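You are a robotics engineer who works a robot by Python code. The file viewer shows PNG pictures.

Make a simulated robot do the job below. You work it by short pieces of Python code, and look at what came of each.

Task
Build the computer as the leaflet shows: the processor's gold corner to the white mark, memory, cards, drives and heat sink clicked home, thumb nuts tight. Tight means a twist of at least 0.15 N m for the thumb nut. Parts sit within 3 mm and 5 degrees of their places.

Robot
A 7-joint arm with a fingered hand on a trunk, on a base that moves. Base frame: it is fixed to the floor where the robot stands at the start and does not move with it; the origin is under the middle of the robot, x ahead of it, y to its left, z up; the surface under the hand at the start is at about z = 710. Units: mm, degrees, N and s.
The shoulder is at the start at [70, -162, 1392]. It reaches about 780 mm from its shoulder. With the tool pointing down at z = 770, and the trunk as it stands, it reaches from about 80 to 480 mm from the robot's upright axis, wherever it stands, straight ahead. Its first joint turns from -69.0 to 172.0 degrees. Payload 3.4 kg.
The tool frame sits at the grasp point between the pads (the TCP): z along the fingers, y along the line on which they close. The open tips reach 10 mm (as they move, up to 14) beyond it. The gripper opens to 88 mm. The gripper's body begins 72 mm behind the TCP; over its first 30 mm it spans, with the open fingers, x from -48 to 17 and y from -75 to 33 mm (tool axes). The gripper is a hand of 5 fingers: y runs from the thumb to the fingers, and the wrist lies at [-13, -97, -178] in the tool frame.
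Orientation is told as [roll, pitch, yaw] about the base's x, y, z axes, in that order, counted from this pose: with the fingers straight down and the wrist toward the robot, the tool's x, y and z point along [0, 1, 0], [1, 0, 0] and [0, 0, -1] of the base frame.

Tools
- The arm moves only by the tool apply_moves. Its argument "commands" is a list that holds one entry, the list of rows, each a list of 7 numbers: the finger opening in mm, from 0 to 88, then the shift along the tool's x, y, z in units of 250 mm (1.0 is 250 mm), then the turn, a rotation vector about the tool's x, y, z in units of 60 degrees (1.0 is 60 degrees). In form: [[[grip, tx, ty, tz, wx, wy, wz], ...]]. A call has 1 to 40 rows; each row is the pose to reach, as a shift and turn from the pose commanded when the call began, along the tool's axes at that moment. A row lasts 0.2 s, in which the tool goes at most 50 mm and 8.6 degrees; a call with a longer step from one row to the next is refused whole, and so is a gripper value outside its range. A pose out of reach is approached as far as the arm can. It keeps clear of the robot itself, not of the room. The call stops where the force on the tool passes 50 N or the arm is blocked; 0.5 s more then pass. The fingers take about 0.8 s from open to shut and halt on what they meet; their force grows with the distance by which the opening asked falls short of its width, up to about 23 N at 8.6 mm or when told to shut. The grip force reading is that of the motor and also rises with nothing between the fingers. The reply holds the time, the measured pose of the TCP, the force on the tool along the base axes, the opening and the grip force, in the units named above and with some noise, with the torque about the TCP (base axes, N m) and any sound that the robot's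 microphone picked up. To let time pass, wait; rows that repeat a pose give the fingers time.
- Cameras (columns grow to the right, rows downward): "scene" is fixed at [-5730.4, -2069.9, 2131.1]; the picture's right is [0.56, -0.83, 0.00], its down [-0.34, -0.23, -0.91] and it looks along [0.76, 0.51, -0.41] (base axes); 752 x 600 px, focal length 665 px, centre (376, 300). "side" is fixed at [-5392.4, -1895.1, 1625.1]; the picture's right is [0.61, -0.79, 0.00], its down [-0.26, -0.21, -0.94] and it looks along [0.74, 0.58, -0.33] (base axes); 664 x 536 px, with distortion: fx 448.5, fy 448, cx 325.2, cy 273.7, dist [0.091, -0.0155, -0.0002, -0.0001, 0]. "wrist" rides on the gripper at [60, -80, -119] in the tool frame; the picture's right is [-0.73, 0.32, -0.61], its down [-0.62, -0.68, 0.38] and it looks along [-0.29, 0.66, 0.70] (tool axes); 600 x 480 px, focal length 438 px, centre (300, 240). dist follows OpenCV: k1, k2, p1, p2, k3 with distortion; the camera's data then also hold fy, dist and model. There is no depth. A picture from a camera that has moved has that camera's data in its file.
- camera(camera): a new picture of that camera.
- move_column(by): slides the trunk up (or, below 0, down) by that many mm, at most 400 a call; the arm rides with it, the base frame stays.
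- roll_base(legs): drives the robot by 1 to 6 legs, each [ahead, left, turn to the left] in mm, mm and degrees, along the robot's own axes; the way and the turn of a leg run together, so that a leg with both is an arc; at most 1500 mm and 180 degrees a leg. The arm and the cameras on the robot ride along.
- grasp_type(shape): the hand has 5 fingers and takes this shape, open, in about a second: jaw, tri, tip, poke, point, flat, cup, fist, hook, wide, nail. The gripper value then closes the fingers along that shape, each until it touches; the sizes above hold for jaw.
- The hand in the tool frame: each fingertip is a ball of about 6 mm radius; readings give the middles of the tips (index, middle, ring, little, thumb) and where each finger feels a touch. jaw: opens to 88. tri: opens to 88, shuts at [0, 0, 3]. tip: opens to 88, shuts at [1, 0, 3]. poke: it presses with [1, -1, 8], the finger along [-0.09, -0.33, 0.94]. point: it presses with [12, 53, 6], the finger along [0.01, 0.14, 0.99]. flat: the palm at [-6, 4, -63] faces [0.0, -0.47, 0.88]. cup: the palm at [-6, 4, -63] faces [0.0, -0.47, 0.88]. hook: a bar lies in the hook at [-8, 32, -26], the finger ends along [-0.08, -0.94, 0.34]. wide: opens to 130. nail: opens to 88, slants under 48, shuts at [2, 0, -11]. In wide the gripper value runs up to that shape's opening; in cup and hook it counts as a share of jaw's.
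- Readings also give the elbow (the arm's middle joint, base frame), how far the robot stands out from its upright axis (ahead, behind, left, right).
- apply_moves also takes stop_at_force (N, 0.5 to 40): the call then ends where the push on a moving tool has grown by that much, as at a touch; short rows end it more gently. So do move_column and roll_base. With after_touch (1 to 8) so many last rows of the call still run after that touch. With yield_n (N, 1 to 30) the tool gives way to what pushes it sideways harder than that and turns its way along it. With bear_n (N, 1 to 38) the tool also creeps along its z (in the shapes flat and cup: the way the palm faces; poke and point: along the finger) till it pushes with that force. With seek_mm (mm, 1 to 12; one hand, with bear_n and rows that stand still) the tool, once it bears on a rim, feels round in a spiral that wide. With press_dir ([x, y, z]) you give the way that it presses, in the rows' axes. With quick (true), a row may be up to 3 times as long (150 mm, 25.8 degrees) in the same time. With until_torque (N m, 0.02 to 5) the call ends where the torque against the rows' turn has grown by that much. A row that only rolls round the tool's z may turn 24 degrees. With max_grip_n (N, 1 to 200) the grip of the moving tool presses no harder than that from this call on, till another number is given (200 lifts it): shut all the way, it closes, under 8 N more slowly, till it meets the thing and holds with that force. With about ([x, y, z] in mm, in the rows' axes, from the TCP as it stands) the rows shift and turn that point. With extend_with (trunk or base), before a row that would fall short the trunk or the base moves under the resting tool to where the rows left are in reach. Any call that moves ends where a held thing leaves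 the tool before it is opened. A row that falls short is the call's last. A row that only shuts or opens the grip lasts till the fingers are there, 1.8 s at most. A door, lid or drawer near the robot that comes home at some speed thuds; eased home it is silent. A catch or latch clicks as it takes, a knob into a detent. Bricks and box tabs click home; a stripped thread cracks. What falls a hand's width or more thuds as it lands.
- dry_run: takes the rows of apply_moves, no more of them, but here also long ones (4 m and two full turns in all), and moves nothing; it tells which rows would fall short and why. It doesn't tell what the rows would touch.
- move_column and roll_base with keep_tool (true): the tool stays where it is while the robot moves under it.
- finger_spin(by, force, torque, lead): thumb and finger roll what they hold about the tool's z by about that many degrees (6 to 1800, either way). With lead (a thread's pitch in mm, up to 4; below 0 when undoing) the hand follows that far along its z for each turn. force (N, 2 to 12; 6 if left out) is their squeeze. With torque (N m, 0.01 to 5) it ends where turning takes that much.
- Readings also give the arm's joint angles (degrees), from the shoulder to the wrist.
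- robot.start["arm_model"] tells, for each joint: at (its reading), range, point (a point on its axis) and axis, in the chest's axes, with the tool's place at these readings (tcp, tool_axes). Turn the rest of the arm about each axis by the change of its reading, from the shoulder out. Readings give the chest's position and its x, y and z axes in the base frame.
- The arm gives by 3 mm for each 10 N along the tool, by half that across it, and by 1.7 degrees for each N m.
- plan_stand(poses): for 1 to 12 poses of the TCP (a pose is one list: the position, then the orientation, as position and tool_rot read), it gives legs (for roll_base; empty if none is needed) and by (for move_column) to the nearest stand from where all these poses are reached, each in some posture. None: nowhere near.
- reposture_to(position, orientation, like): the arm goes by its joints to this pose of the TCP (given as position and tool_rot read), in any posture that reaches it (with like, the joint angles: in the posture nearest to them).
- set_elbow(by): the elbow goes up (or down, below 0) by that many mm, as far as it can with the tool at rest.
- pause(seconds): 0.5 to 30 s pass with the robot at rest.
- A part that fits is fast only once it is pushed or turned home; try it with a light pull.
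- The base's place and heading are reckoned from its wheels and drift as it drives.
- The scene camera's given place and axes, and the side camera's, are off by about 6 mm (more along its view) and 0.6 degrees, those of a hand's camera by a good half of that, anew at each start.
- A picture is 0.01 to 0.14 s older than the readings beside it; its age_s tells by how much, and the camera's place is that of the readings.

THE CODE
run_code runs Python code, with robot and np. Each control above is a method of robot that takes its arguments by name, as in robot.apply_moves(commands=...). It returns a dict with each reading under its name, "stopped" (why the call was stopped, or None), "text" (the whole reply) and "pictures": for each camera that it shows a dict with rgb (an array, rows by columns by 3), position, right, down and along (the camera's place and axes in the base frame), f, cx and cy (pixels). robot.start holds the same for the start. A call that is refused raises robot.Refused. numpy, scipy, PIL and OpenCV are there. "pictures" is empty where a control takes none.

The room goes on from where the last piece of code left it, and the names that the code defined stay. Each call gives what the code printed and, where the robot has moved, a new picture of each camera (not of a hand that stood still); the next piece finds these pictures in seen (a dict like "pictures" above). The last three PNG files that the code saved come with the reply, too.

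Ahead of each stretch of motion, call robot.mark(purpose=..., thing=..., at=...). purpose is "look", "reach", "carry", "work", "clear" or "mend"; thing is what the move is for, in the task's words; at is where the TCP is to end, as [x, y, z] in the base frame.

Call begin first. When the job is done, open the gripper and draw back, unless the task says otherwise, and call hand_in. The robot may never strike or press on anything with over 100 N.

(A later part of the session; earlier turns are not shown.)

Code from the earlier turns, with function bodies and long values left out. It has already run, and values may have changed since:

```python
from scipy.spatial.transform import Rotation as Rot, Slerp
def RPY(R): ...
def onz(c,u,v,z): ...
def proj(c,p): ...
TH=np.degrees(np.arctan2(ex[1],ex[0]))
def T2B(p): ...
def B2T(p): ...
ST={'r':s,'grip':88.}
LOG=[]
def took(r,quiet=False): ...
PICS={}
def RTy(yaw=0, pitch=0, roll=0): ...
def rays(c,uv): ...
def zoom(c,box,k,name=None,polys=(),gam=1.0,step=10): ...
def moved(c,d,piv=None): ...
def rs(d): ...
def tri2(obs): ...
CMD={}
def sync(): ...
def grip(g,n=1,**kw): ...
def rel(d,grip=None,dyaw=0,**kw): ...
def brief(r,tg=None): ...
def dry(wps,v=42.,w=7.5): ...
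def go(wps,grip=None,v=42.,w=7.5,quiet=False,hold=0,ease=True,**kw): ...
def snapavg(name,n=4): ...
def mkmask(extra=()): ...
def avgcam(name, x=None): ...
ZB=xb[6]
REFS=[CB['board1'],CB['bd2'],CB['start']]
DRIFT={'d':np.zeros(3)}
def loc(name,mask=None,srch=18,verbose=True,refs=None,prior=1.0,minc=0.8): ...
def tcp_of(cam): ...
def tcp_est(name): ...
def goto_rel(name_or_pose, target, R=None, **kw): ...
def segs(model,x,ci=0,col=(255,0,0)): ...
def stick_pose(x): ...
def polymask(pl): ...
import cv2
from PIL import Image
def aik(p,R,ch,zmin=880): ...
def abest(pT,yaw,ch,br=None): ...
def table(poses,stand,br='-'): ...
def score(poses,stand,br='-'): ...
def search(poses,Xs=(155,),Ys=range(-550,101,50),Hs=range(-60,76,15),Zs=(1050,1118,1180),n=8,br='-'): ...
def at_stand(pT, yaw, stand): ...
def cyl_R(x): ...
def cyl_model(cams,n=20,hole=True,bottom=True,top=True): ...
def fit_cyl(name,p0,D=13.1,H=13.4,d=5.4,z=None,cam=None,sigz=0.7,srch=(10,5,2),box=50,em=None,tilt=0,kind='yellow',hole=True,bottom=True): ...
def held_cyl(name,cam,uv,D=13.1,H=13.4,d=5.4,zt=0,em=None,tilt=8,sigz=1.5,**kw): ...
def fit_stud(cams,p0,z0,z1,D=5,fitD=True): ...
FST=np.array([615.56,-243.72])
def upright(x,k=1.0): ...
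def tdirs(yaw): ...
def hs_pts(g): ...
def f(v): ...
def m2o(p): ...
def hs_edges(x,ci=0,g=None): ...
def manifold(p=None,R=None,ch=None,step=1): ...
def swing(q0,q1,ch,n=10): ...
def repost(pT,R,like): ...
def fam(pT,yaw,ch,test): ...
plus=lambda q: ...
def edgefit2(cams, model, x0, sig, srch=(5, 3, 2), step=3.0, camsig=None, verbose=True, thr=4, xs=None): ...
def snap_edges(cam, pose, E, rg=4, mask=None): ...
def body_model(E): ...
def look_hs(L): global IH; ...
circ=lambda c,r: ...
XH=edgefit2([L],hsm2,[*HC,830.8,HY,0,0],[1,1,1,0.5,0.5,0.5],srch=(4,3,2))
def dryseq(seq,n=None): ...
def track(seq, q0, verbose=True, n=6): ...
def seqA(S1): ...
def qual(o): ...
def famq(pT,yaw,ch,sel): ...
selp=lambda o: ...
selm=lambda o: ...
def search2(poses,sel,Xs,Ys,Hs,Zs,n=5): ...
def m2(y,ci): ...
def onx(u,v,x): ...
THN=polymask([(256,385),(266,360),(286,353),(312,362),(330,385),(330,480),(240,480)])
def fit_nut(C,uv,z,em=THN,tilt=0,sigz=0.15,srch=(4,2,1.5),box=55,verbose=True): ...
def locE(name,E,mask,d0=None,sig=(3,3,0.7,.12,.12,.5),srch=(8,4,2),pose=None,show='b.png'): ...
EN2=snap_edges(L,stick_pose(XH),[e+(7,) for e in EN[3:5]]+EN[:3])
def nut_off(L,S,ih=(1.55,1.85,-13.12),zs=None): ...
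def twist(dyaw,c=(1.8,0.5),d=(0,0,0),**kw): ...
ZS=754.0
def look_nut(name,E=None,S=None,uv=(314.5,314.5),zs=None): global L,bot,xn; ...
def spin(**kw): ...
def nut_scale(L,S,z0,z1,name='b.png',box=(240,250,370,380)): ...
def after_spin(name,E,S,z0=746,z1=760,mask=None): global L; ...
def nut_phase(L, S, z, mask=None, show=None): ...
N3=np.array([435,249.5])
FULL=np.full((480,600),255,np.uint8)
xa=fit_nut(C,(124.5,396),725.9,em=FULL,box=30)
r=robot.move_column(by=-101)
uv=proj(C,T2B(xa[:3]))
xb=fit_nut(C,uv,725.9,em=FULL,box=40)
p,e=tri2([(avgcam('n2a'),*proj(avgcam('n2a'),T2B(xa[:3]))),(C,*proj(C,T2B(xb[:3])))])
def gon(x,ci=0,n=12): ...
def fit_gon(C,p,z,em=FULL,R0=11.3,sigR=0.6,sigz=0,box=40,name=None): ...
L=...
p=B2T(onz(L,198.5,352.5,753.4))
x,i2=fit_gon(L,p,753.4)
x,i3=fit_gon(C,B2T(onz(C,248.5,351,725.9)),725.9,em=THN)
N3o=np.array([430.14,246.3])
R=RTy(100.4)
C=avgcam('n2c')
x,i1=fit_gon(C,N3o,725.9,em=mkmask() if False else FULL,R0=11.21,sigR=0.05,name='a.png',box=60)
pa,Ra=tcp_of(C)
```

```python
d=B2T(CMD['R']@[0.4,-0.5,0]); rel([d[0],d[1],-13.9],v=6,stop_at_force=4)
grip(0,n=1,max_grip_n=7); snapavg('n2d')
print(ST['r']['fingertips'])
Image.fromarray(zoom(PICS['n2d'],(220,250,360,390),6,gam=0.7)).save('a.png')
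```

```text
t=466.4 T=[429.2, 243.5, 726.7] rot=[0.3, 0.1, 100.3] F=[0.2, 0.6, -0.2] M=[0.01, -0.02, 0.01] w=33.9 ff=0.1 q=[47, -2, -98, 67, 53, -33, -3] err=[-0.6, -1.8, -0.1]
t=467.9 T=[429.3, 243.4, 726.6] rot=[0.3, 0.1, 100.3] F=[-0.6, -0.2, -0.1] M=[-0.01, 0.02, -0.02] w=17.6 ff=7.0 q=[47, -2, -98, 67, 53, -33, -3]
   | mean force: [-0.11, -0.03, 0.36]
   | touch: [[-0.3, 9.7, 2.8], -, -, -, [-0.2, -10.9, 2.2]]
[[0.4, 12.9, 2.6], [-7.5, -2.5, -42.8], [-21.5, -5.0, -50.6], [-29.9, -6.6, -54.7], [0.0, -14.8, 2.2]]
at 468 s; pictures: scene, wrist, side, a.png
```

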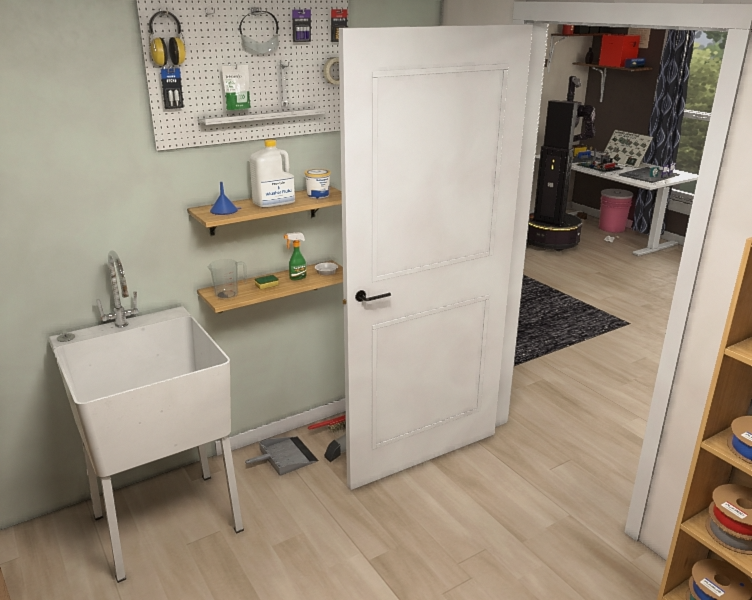

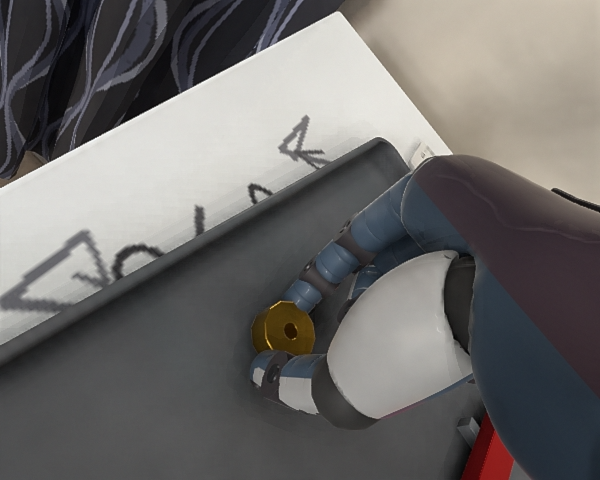

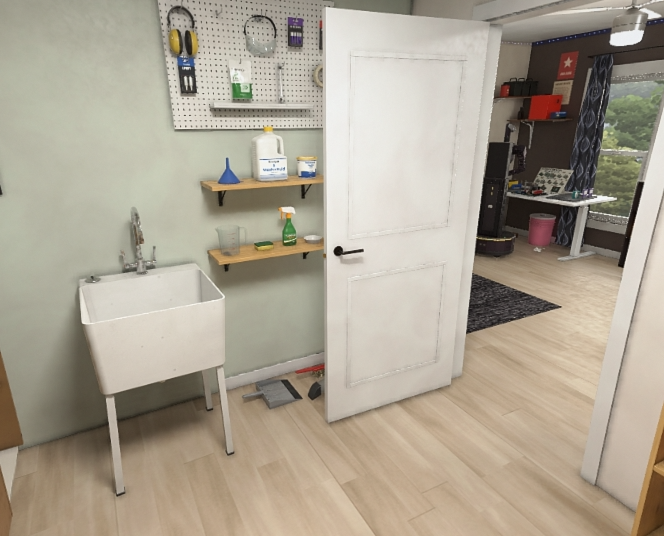

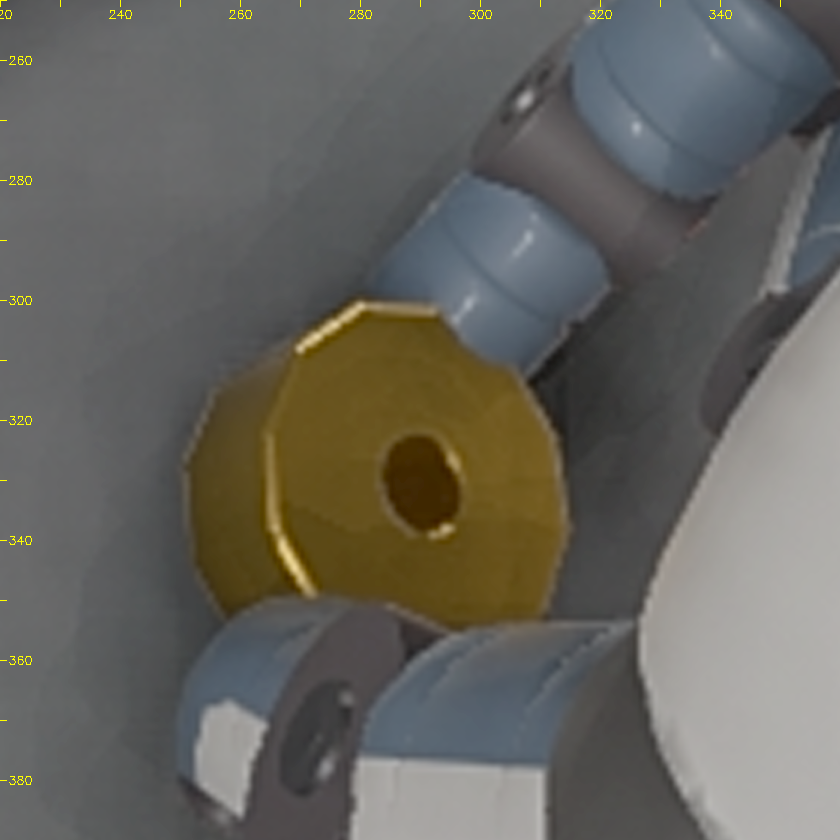

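```python
EMN=polymask([(245,347),(330,350),(330,400),(245,400)])&polymask([(291,290),(320,290),(320,316),(305,316),(291,304)])
C=avgcam('n2d'); x,i1=fit_gon(C,B2T(onz(C,290,330.5,725.9)),725.9,em=EMN,R0=11.21,sigR=0.05,name='a.png',box=45)
pa,Ra=tcp_of(C); NIH=Ra.T@(T2B(x[:3])-pa); print('nut top in tool',NIH.round(2))
DRIFT['d']=(N3[0]-429.6,N3[1]-245,0); print(DRIFT)
F=m2o([*FST,0])
wps=[(CMD['p']+[0,0,25],None),(T2B([440,215,810]),RTy(100)),(T2B([500,50,885]),RTy(102)),(T2B([F[0]-5,F[1]+40,885]),RTy(107)),(T2B([F[0],F[1],872]),RTy(108))]
r=dry(wps)
```

```text
[429.31 244.18 725.9    0.78  11.24   5.53]
   [429.35 244.22 725.9    6.47  11.23   5.54]
   [429.32 244.21 725.9   26.97  11.24   5.54]
nut top in tool [0.96 0.03 1.23]
{'d': (np.float64(5.399999999999977), np.float64(4.5), 0)}
every row is in reach
at 468 s; pictures: scene, wrist, side, a.png
```

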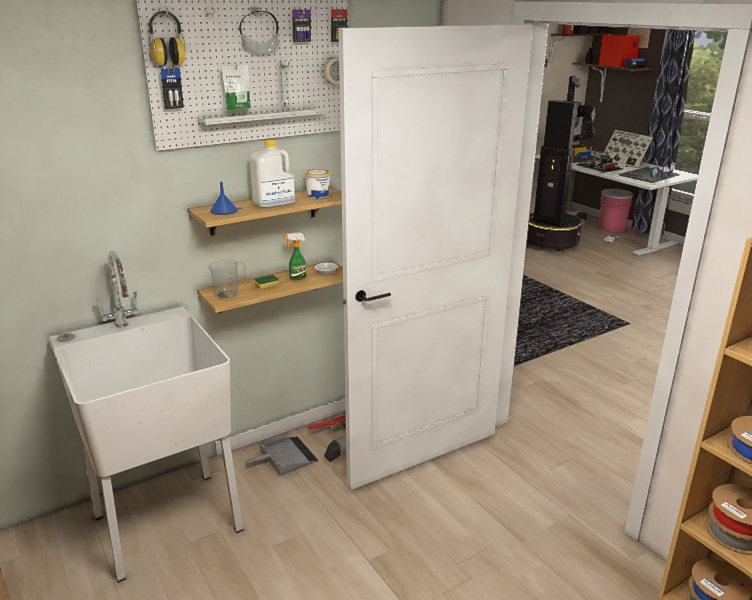

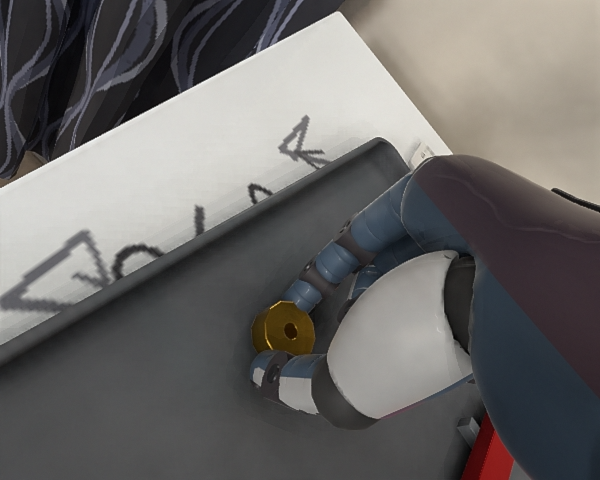

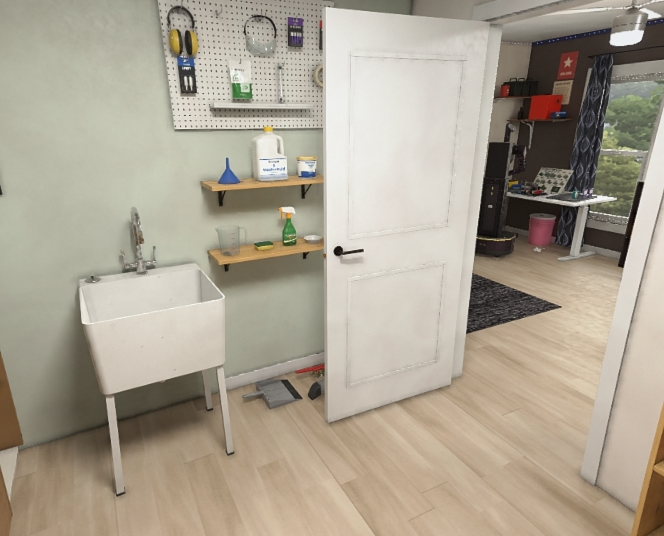

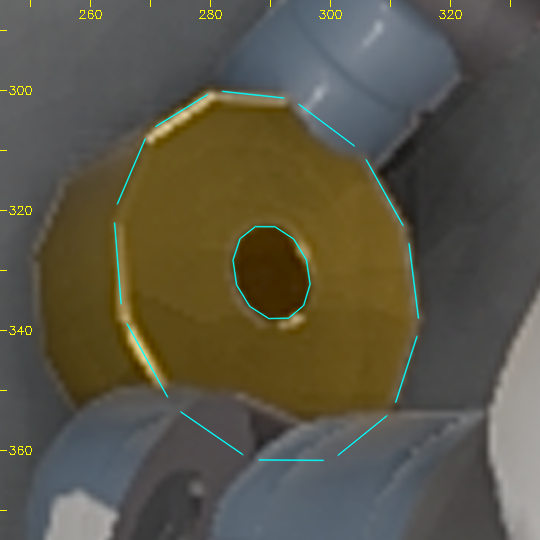

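```python
robot.mark(purpose='carry',thing='thumb nut',at=T2B([F[0],F[1],757]).tolist())
rel([0,0,28],v=10)
snapavg('n2e'); C=avgcam('n2e'); pa,Ra=tcp_of(C)
x,i1=fit_gon(C,B2T(pa+Ra@NIH),B2T(pa+Ra@NIH)[2],em=EMN,R0=11.21,sigR=0.05,name='a.png',box=45)
print('nut top in tool',(Ra.T@(T2B(x[:3])-pa)).round(2))
```

```text
t=469.0 T=[428.5, 244.7, 754.5] rot=[0.3, 0.0, 100.3] F=[-0.1, -0.0, -0.7] M=[0.0, 0.02, 0.01] w=16.2 ff=6.4 q=[49, 0, -96, 74, 50, -38, 2] err=[-1.3, -0.6, -0.3]
   | touch: [[0.5, 10.1, 2.1], -, -, -, [-0.2, -11.4, 2.0]]
   [428.73 245.1  753.38  -3.49  11.19   5.41]
   [428.69 245.12 753.38  -1.55  11.19   5.42]
   [428.7  245.11 753.38  27.64  11.19   5.42]
nut top in tool [1.38 0.21 1.23]
at 469 s; pictures: scene, wrist, side, a.png
```

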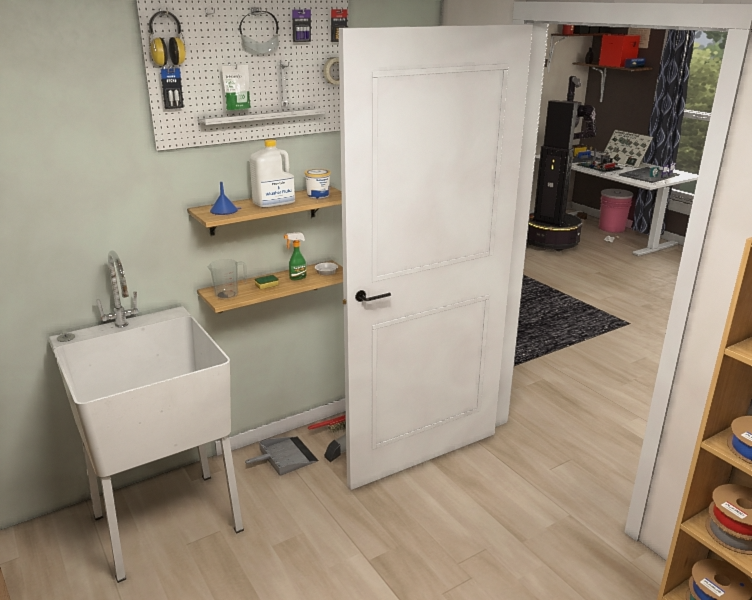

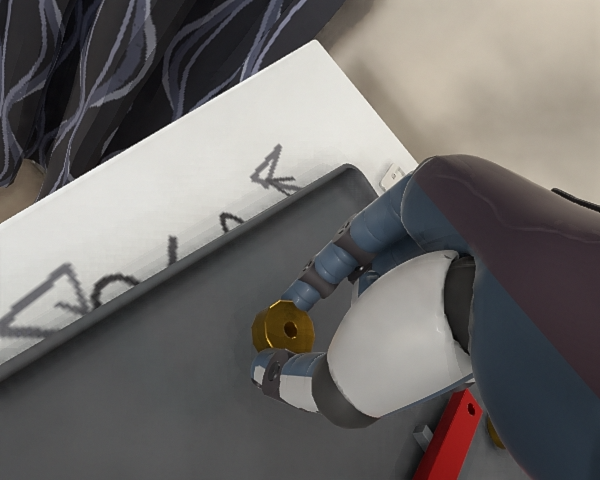

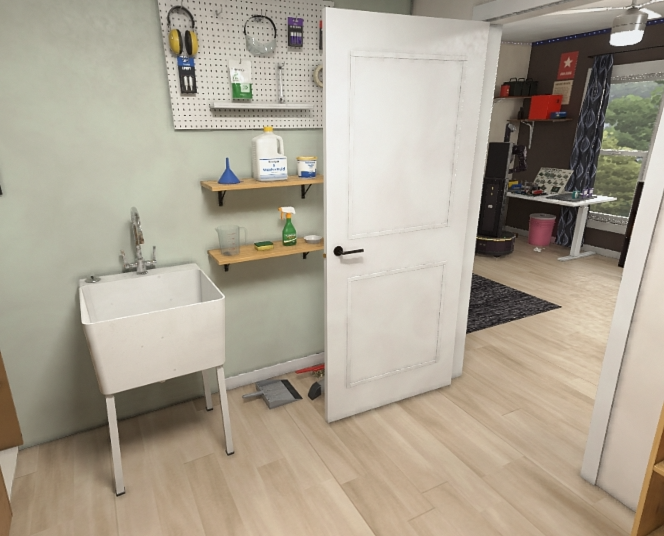

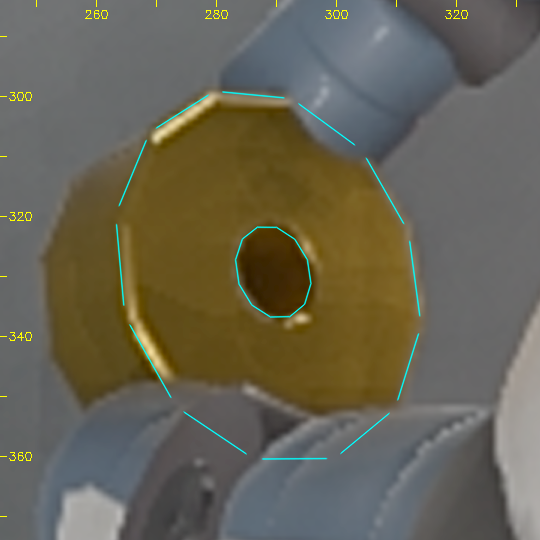

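```python
go(wps[1:],v=36); snapavg('n2f')
Image.fromarray(zoom(PICS['n2f'],(0,0,600,480),2,gam=0.7,step=20)).save('a.png')
```

```text
t=473.5 T=[611.3, -250.0, 872.1] rot=[0.3, 0.2, 108.1] F=[-0.3, 1.0, 0.4] M=[0.0, -0.01, 0.05] w=16.4 ff=6.8 q=[57, 78, -86, 93, 124, -57, -94] err=[1.2, -1.8, 0.1]
   | touch: [[0.8, 9.9, 3.4], -, -, -, [0.9, -10.7, 2.3]]
at 473 s; pictures: scene, wrist, side, a.png
```

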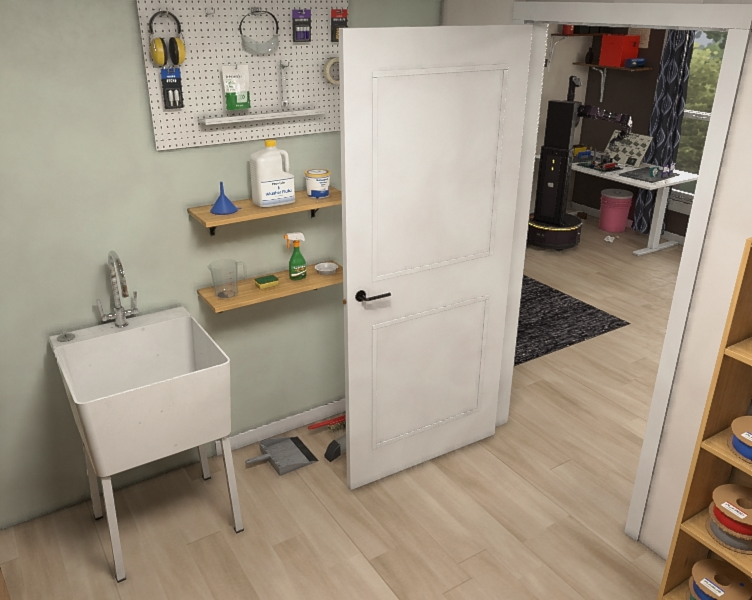

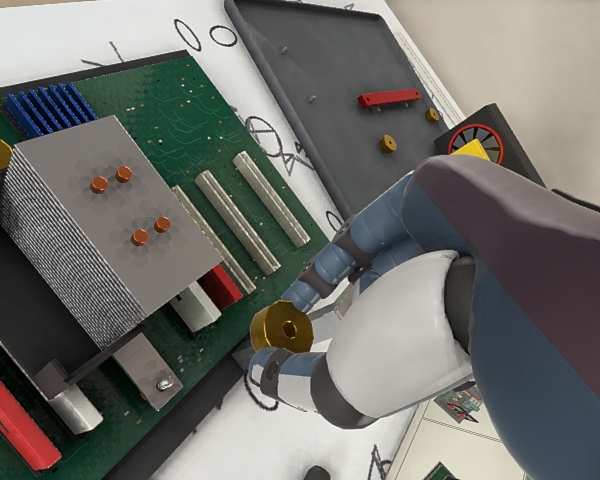

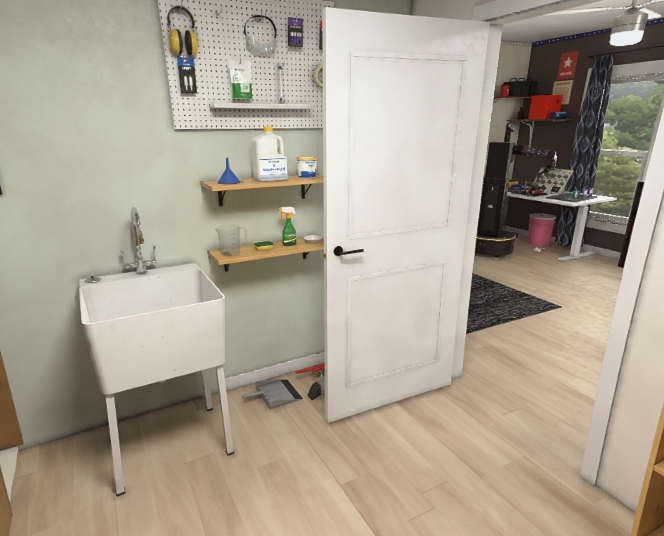

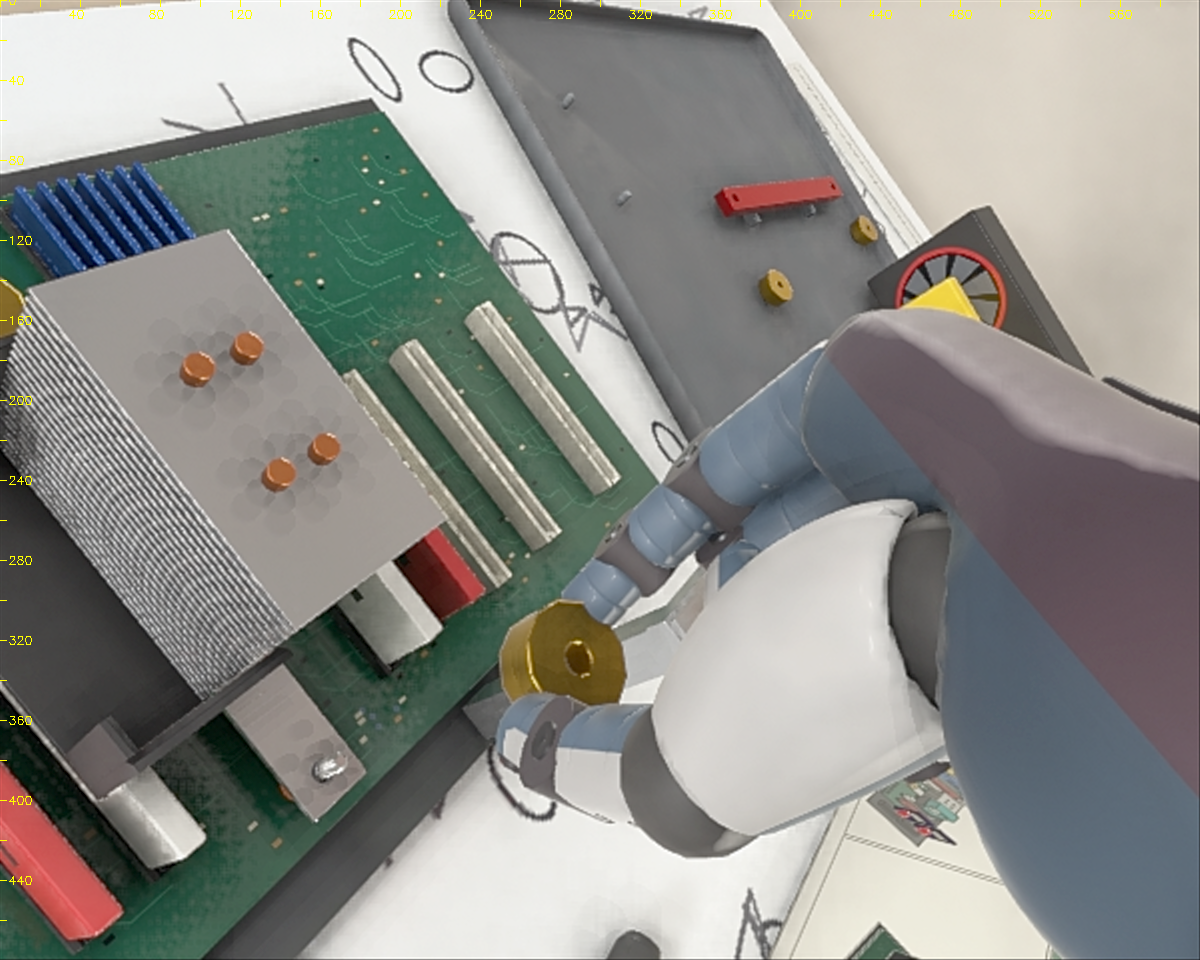

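```python
EF=[[[84.3,10.1,-88.3],[55,10.1,-88.3]],[[84.3,-10.1,-88.3],[55,-10.1,-88.3]],[[85.3,9.1,-88.3],[85.3,-9.1,-88.3]],
    [[40,21.1,0],[40,-21.1,0]],[[39,-22.1,0],[-39,-22.1,0]],[[39,22.1,0],[-39,22.1,0]],[[-40,21.1,0],[-40,-21.1,0]]]
MN=mkmask([[(246,320),(275,295),(300,270),(350,200),(420,150),(420,480),(246,480)]])
tower=[(0,140),(115,112),(225,262),(250,300),(200,345),(185,390),(100,440),(0,480)]
L1=loc('n2f',mask=mkmask([tower,[(246,320),(275,295),(300,270),(350,200),(420,150),(420,480),(246,480)]]),prior=5,srch=25)
pa,Ra=tcp_of(L1); print(B2T(pa),RPY(Ra)-[0,0,TH]); d=B2T(pa)-B2T(tcp_est('n2f')[0]); print('drift',d)
PICS['n2f']['locB']=L1
L=locE('n2f',EF,MN,d0=(d[0],d[1],0),show=None); pa,Ra=tcp_of(L); print(B2T(pa),RPY(Ra)-[0,0,TH])
bm=body_model(EF)
st=lambda:[([T2B([*FST,741.8]),T2B([*FST,ZS])],(255,0,0)),(circ([*FST,ZS],2),(255,0,0))]
Image.fromarray(np.hstack([zoom(c,(100,300,220,430),6,gam=0.7,polys=segs(bm,XH,col=(0,255,255))+st()) for c in (L1,L)])).save('a.png')
```

```text
loc n2f n 322 / 322 d [-2.9  -3.69 -0.12 -0.04 -0.04 -0.07] res 0.07
[ 614.27347568 -248.21081325  872.17227681] [  0.28642748   0.14242914 108.03899719]
drift [ 2.69773988  0.67796919 -0.17040896]
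edgefit2 [0.0] n 236 med 0.23 in 0.97
[[ 0.7   1.61 -0.94 -0.01 -0.12  0.56]]
[ 614.30997624 -246.28221475  871.46051152] [  0.19557422   0.13664804 108.66699334]
at 473 s; pictures: a.png
```

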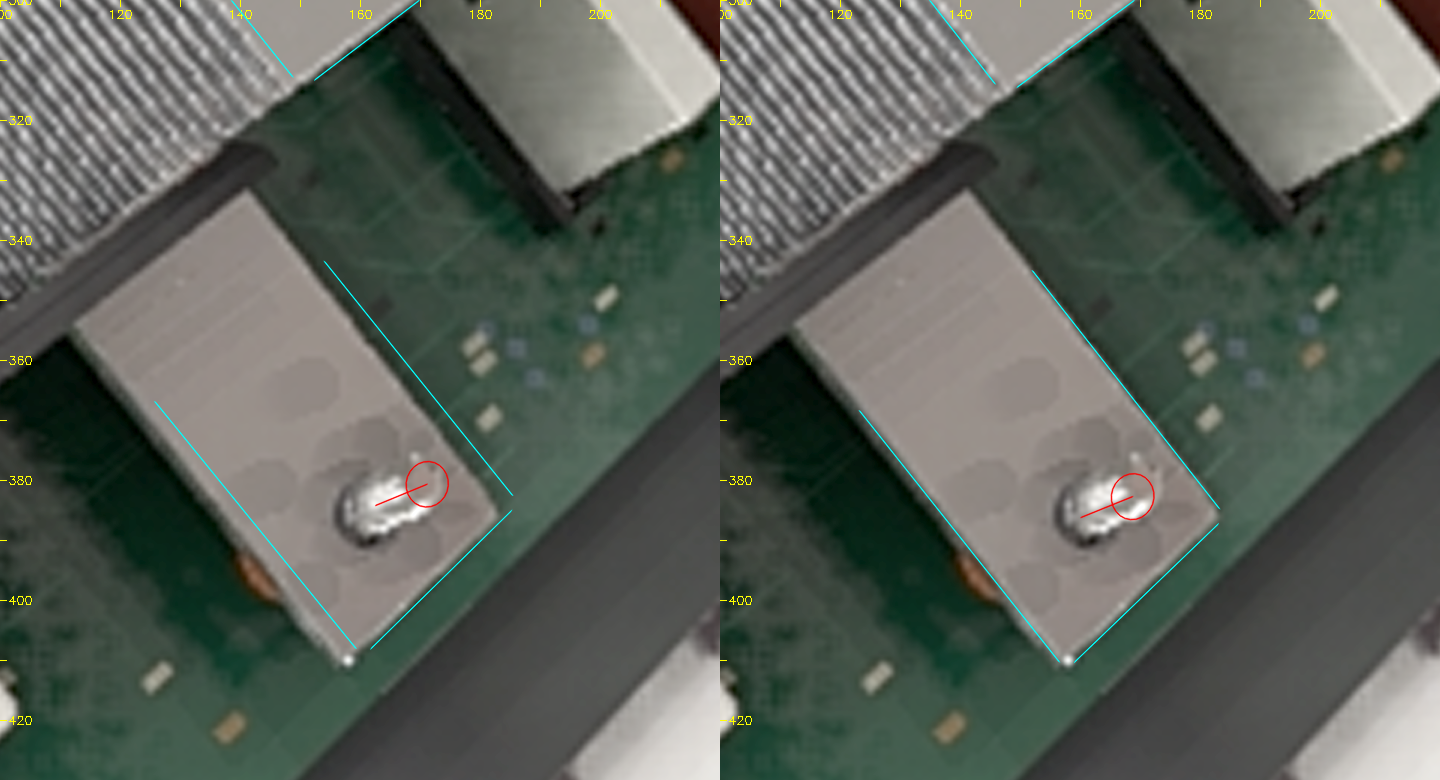

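```python
PICS['n2f']['loc']=L1; DRIFT['d']=(d[0],d[1],0)
pa,Ra=tcp_of(L1); NIH=np.array([1.1,0.1,1.4])
R=RTy(108); tgt=np.array([*FST,786])-B2T(R@[NIH[0],NIH[1],0])
goto_rel((pa,Ra),tgt,R=R,v=22); snapavg('n2g')
Image.fromarray(zoom(PICS['n2g'],(0,0,600,480),2,gam=0.7,step=20)).save('a.png')
```

```text
t=474.9 T=[614.2, -243.5, 786.8] rot=[-0.3, -0.1, 108.0] F=[0.7, -0.1, -0.1] M=[0.01, 0.02, 0.01] w=16.4 ff=7.2 q=[50, 68, -90, 79, 129, -50, -106] err=[1.7, -0.1, 1.0]
   | touch: [[1.0, 9.9, 3.3], -, -, -, [0.7, -11.4, 1.8]]
at 475 s; pictures: scene, wrist, side, a.png
```

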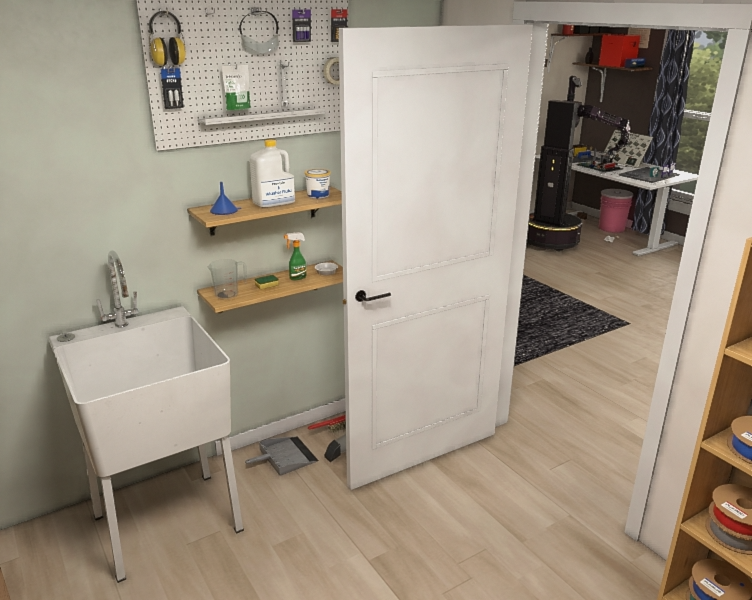

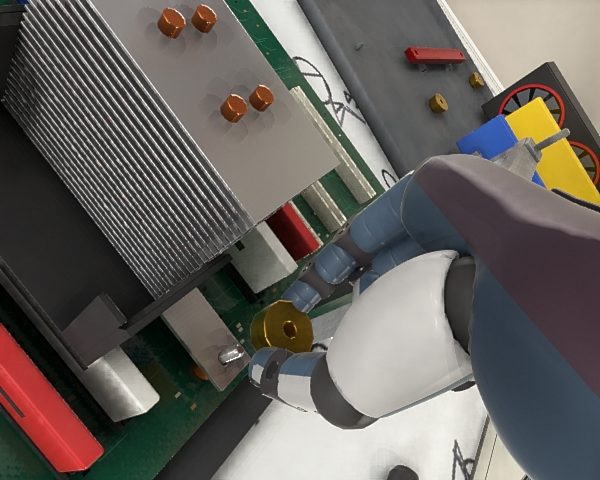

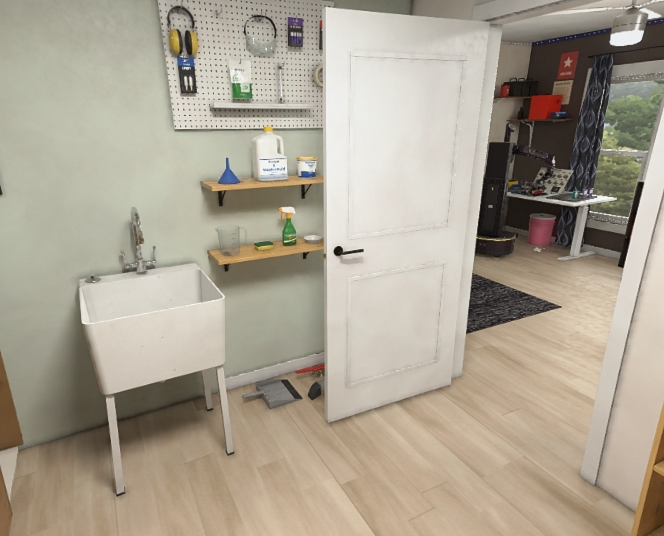

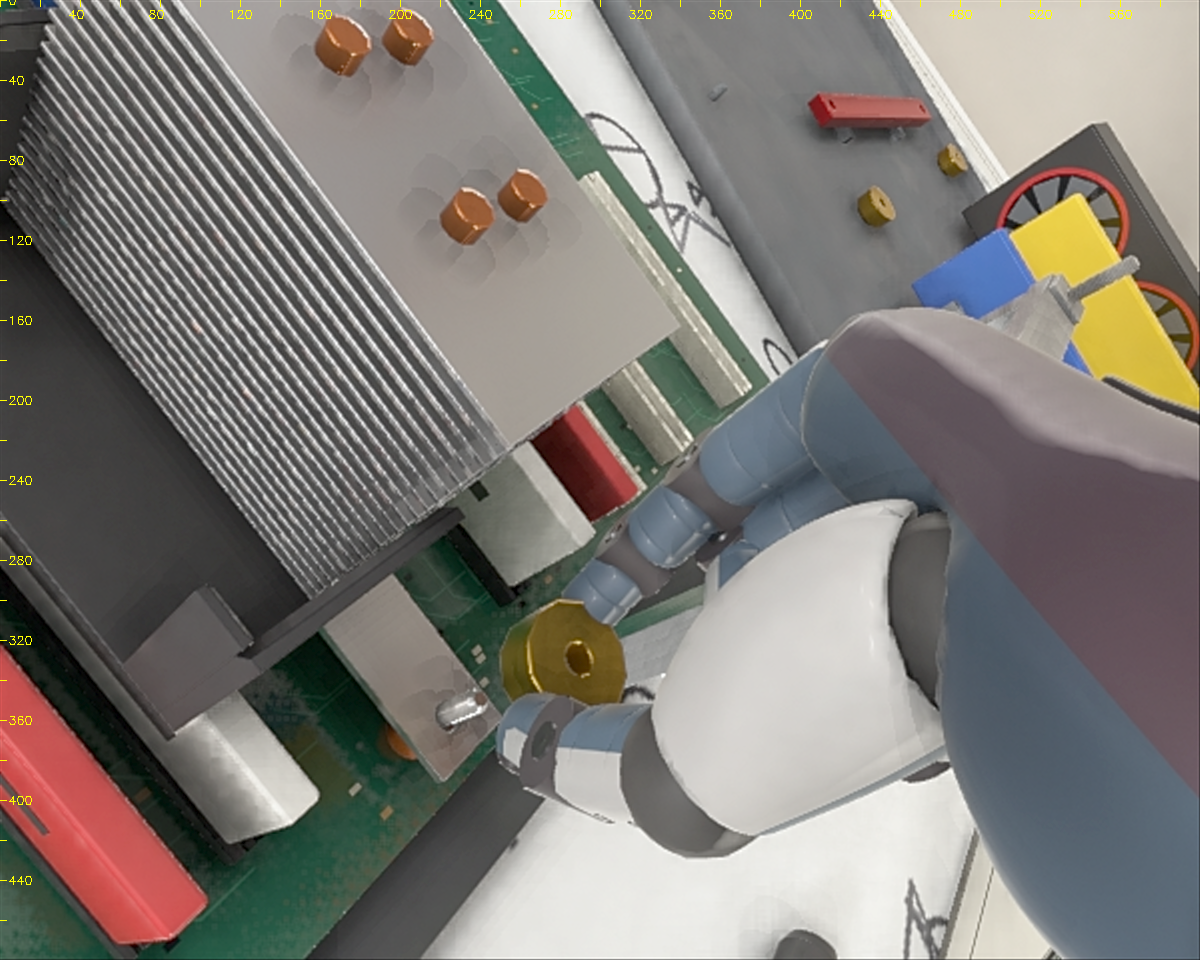

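```python
L1['emask']=MN; XH_old=XH.copy()
XH=edgefit2([L1],bm,XH_old,[1,2,0.4,1.5,0.4,0.2],srch=(6,3,2))
EF2=snap_edges(L1,stick_pose(XH),EF,rg=2)
L=locE('n2g',EF2,MN,sig=(3,3,0.6,.1,.1,.3),show=None); pa,Ra=tcp_of(L); print(B2T(pa).round(2),(RPY(Ra)-[0,0,TH]).round(2))
print('stud top in tool',(Ra.T@(T2B([*FST,ZS])-pa)).round(2))
def gon6(x,ci=0):
    R=Rot.from_euler('xy',x[6:8],degrees=True).as_matrix(); o=np.array(x[:3]); out=[]
    for (rr,zz,ph,sh) in ((x[4],0,x[3],0.1),(x[5]/2*1.017,0,0,0),(x[4],-8.5,x[3],0.1)):
        A=np.radians(ph+np.arange(13)*30); P=[o+R@[rr*np.cos(a),rr*np.sin(a),zz] for a in A]
        for i in range(12):
            if zz<0:
                n=R@[np.cos(A[i]+np.pi/12),np.sin(A[i]+np.pi/12),0]
                if n@(gon6.cam-P[i])<0: continue
            out.append((T2B(P[i]*(1-sh)+P[i+1]*sh),T2B(P[i]*sh+P[i+1]*(1-sh))))
    return out
def held_nut(L,z=1.3,em=EMN,ph=None):
    pa,Ra=tcp_of(L); gon6.cam=B2T(L['position']); C=dict(L); C['emask']=em; o=B2T(pa+Ra@[NIH[0],NIH[1],z]); yw=RPY(Ra)[2]-TH
    x=edgefit2([C],gon6,[*o,(yw+15)%30 if ph is None else ph,11.21,5.45,0,0],[1,1,0.3,10,0.03,0.2,4,4],srch=(3,2,1.5,1.5),step=1.5)
    R=Rot.from_euler('xy',x[6:8],degrees=True).as_matrix(); bot=x[:3]-R[:,2]*11.5
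    print('top in tool',(Ra.T@(T2B(x[:3])-pa)).round(2),'bottom in tool',(Ra.T@(T2B(bot)-pa)).round(2),'bottom T',bot.round(2)); return x,bot
x,bot=held_nut(L)
zoom(L,(200,285,330,385),10,'a.png',gam=0.7,polys=segs(body_model(EF2),XH,col=(0,255,255))+[([T2B([*FST,741.8]),T2B([*FST,ZS])],(255,0,0)),(circ([*FST,ZS],2.5),(255,0,0)),(circ([*FST,741.8],2.5),(255,0,0))]+segs(gon6,x,col=(0,255,255)))
zoom(L,(200,285,330,385),10,'b.png',gam=0.7);
```

```text
edgefit2 [539.38, -245.24, 830.84, -0.14, 0.22, 0.02] n 236 med 0.25 in 0.95
edgefit2 [0.0] n 223 med 0.16 in 0.88
[[-0.45  3.82 -1.28 -0.17 -0.08 -0.13]]
[ 617.31 -238.91  785.55] [ -0.3    0.08 107.93]
stud top in tool [ 3.31 -4.   31.54]
edgefit2 [615.82, -239.37, 784.24, 6.17, 11.21, 5.38, -1.41, -0.58] n 98 med 0.25 in 0.9
top in tool [1.57 0.02 1.3 ] bottom in tool [ 1.6  -0.27 12.8 ] bottom T [ 615.93 -239.65  772.75]
at 475 s; pictures: a.png, b.png
```

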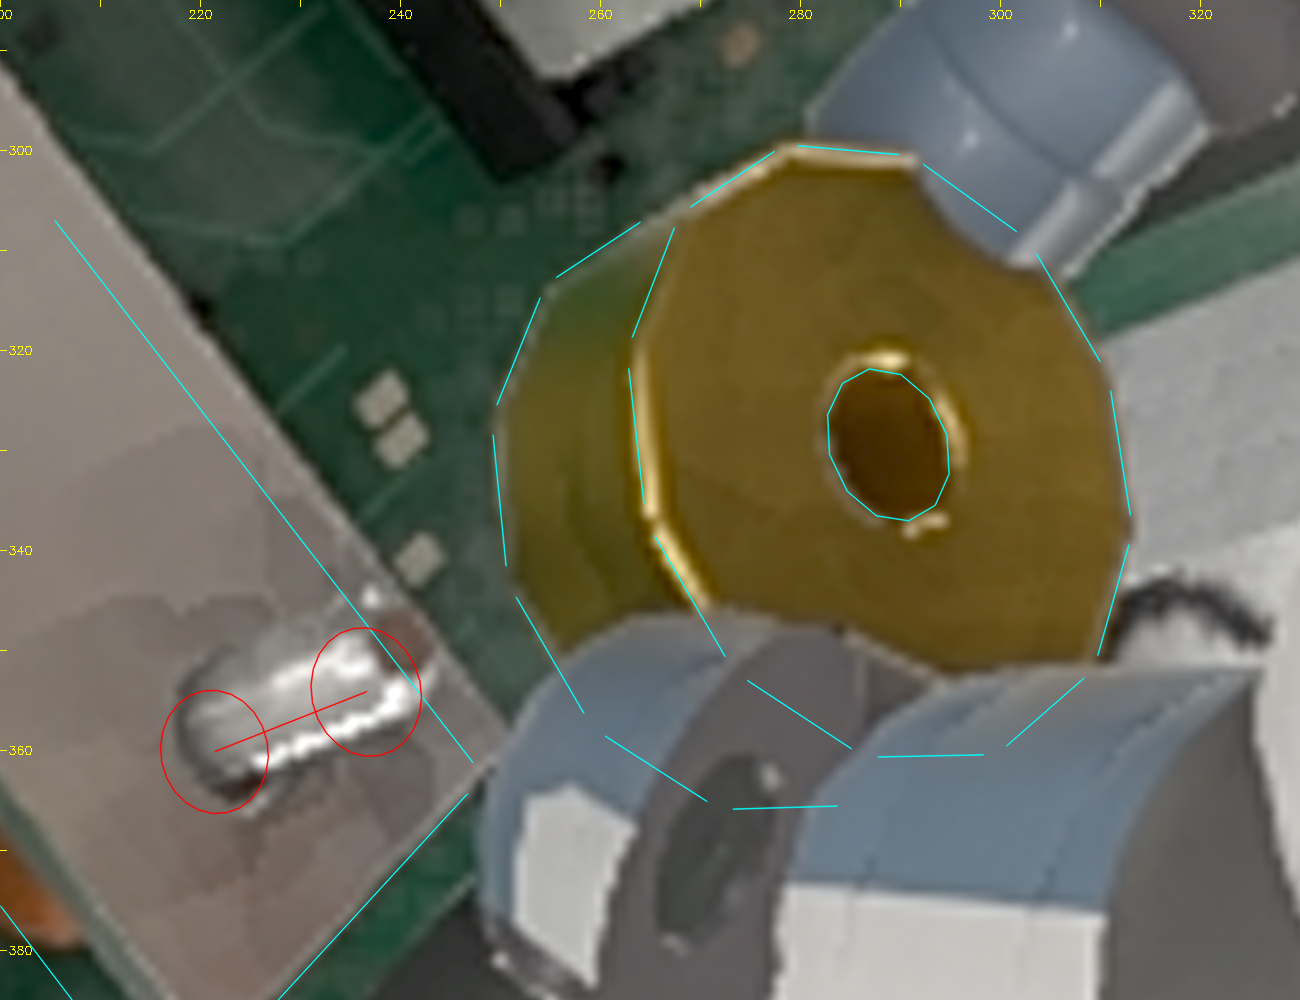

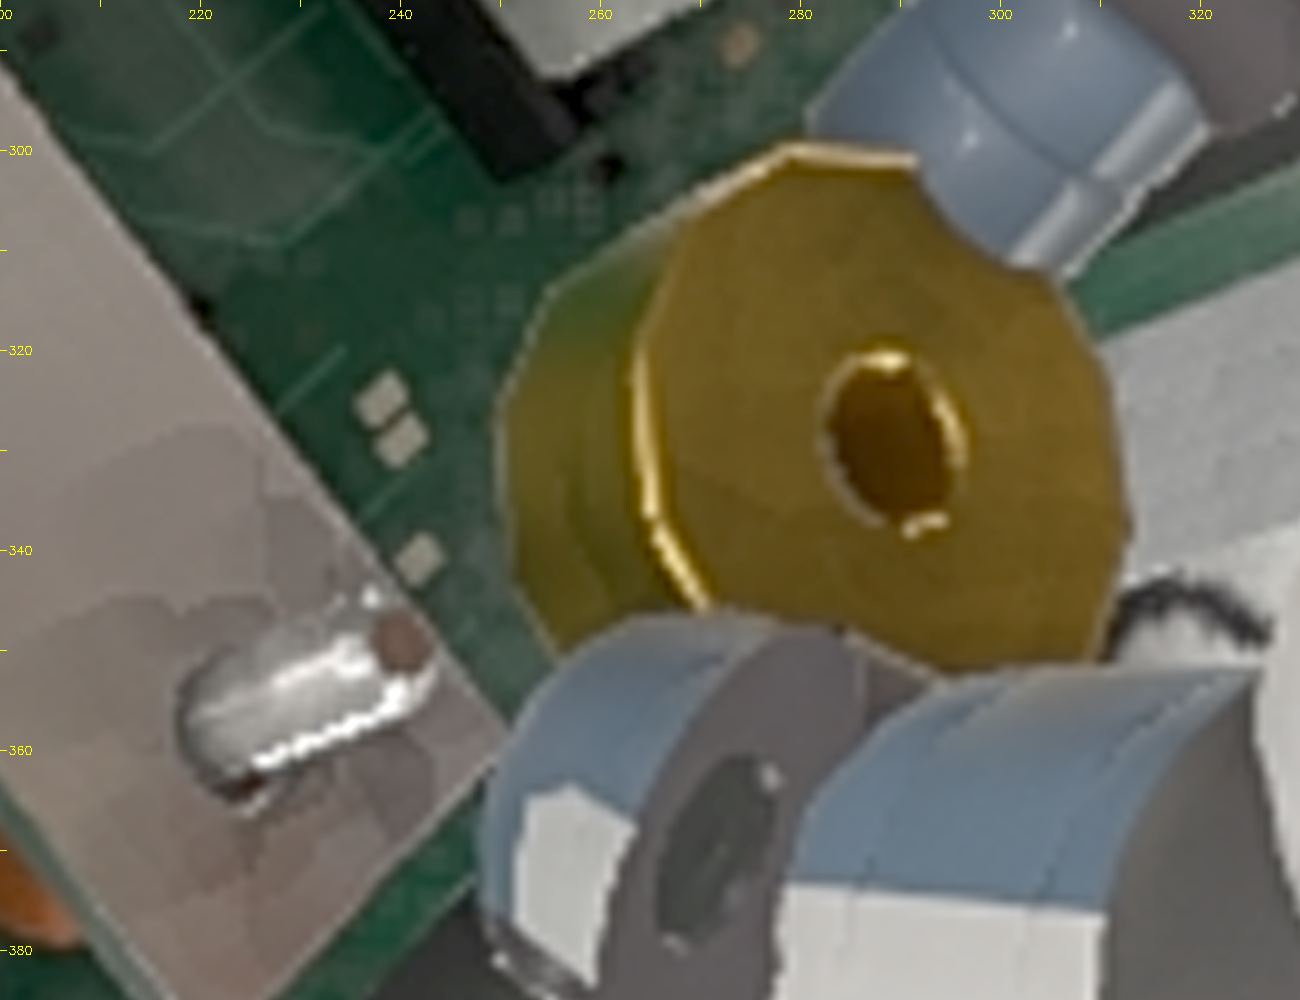

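```python
Lr=dict(L1); Lr['mask']=PICS['n2f']['mask']
tw=[(0,0),(225,0),(345,165),(375,200),(340,235),(322,250),(255,305),(225,275),(200,288),(252,355),(222,395),(190,380),(160,315),(122,345),(162,400),(118,430),(0,290)]
mk=mkmask([tw,[(0,310),(108,450),(70,480),(0,480)],[(246,320),(275,295),(300,270),(350,200),(420,150),(420,480),(246,480)]])
L=loc('n2g',mask=mk,refs=REFS+[Lr],prior=3,srch=14,minc=0.75); pa,Ra=tcp_of(L); print(B2T(pa).round(2),(RPY(Ra)-[0,0,TH]).round(2))
print('stud top in tool',(Ra.T@(T2B([*FST,ZS])-pa)).round(2))
for C in (L,avgcam('n2g')):
    pa,Ra=tcp_of(C); p=onz(C,240,349.2,ZS); print(B2T(p).round(2),(Ra.T@(p-pa)).round(2))
x,bot=held_nut(L)
zoom(L,(200,285,330,385),10,'a.png',gam=0.7,polys=segs(body_model(EF2),XH,col=(0,255,255))+[([T2B([*FST,741.8]),T2B([*FST,ZS])],(255,0,0)),(circ([*FST,ZS],1.3),(255,0,0)),(circ([*FST,741.8],2.5),(255,0,0))]);
```

```text
loc n2g n 49 / 49 d [-0.47 -0.22  0.28  0.01  0.03 -0.07] res 0.13
[ 616.94 -242.53  787.35] [ -0.24  -0.13 107.99]
stud top in tool [ 1.82 -0.78 33.34]
[ 615.12 -243.61  754.  ] [ 2.21 -0.54 33.34]
[ 612.8  -244.22  754.  ] [ 2.32 -0.68 33.06]
edgefit2 [615.43, -242.97, 786.05, 6.65, 11.21, 5.38, -0.91, -0.34] n 97 med 0.27 in 0.91
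top in tool [1.58 0.05 1.29] bottom in tool [ 1.62 -0.17 12.79] bottom T [ 615.5  -243.15  774.55]
at 475 s; pictures: a.png
```

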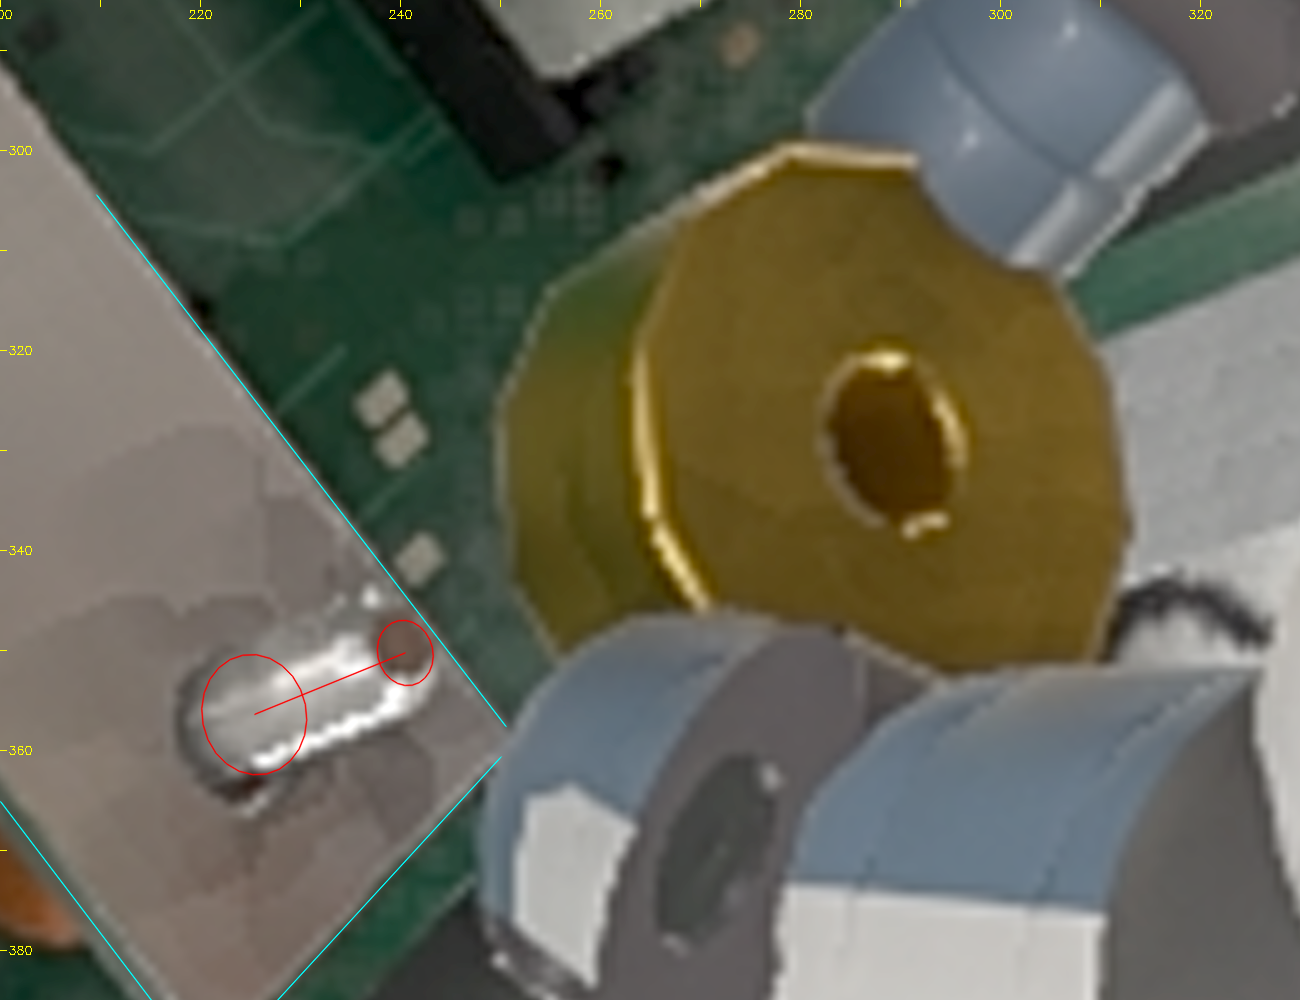

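```python
FS2=np.array([615.2,-243.62])
Lg=dict(L); Lg['mask']=mk
rel([-0.3,-0.45,-17.5],v=8); snapavg('n2h')
def reproj_mask(Lref,mref,Lnew,z=ZB):
    u,v=np.meshgrid(np.arange(600),np.arange(480)); d=rays(Lnew,np.c_[u.ravel(),v.ravel()].astype(float)); t=(z-Lnew['position'][2])/np.minimum(d[:,2],-1e-3)
    uv=proj(Lref,Lnew['position']+d*t[:,None]).reshape(480,600,2).astype(np.float32)
    return cv2.remap(mref,uv[...,0],uv[...,1],cv2.INTER_NEAREST,borderValue=0)
HN=mkmask([[(246,320),(275,295),(300,270),(350,200),(420,150),(420,480),(246,480)]])
c0=moved(avgcam('n2h'),DRIFT['d'],T2B([540,-200,0]))
m2=reproj_mask(Lg,mk,c0)&HN
L=loc('n2h',mask=m2,refs=[Lg,Lr],prior=3,srch=12,minc=0.75); pa,Ra=tcp_of(L); print(B2T(pa).round(2),(RPY(Ra)-[0,0,TH]).round(2))
x,bot=held_nut(L); print('off',(bot[:2]-FS2).round(2))
zoom(L,(200,285,330,385),10,'a.png',gam=0.7,polys=segs(body_model(EF2),XH,col=(0,255,255))+[([T2B([*FS2,741.8]),T2B([*FS2,ZS])],(255,0,0)),(circ([*FS2,ZS],1.3),(255,0,0)),(circ([*FS2,741.8],2.5),(255,0,0))]);
```

```text
t=475.9 T=[613.2, -243.0, 767.3] rot=[-0.4, -0.1, 108.0] F=[-0.1, 0.4, 0.1] M=[-0.01, -0.03, -0.03] w=16.4 ff=6.7 q=[47, 66, -89, 75, 131, -50, -109] err=[1.0, 0.9, -1.0]
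   | touch: [[1.1, 10.1, 3.3], -, -, -, [0.8, -11.5, 2.7]]
loc n2h n 15 / 15 d [ 0.99  1.12 -0.62  0.04  0.05  0.08] res 0.46
[ 616.94 -240.51  766.91] [ -0.29  -0.26 108.1 ]
edgefit2 [615.58, -240.71, 765.59, 6.87, 11.21, 5.41, -0.02, 0.05] n 99 med 0.33 in 0.86
top in tool [1.37 0.23 1.32] bottom in tool [ 1.44  0.17 12.82] bottom T [ 615.56 -240.72  754.09]
off [0.36 2.9 ]
at 476 s; pictures: scene, wrist, side, a.png
```

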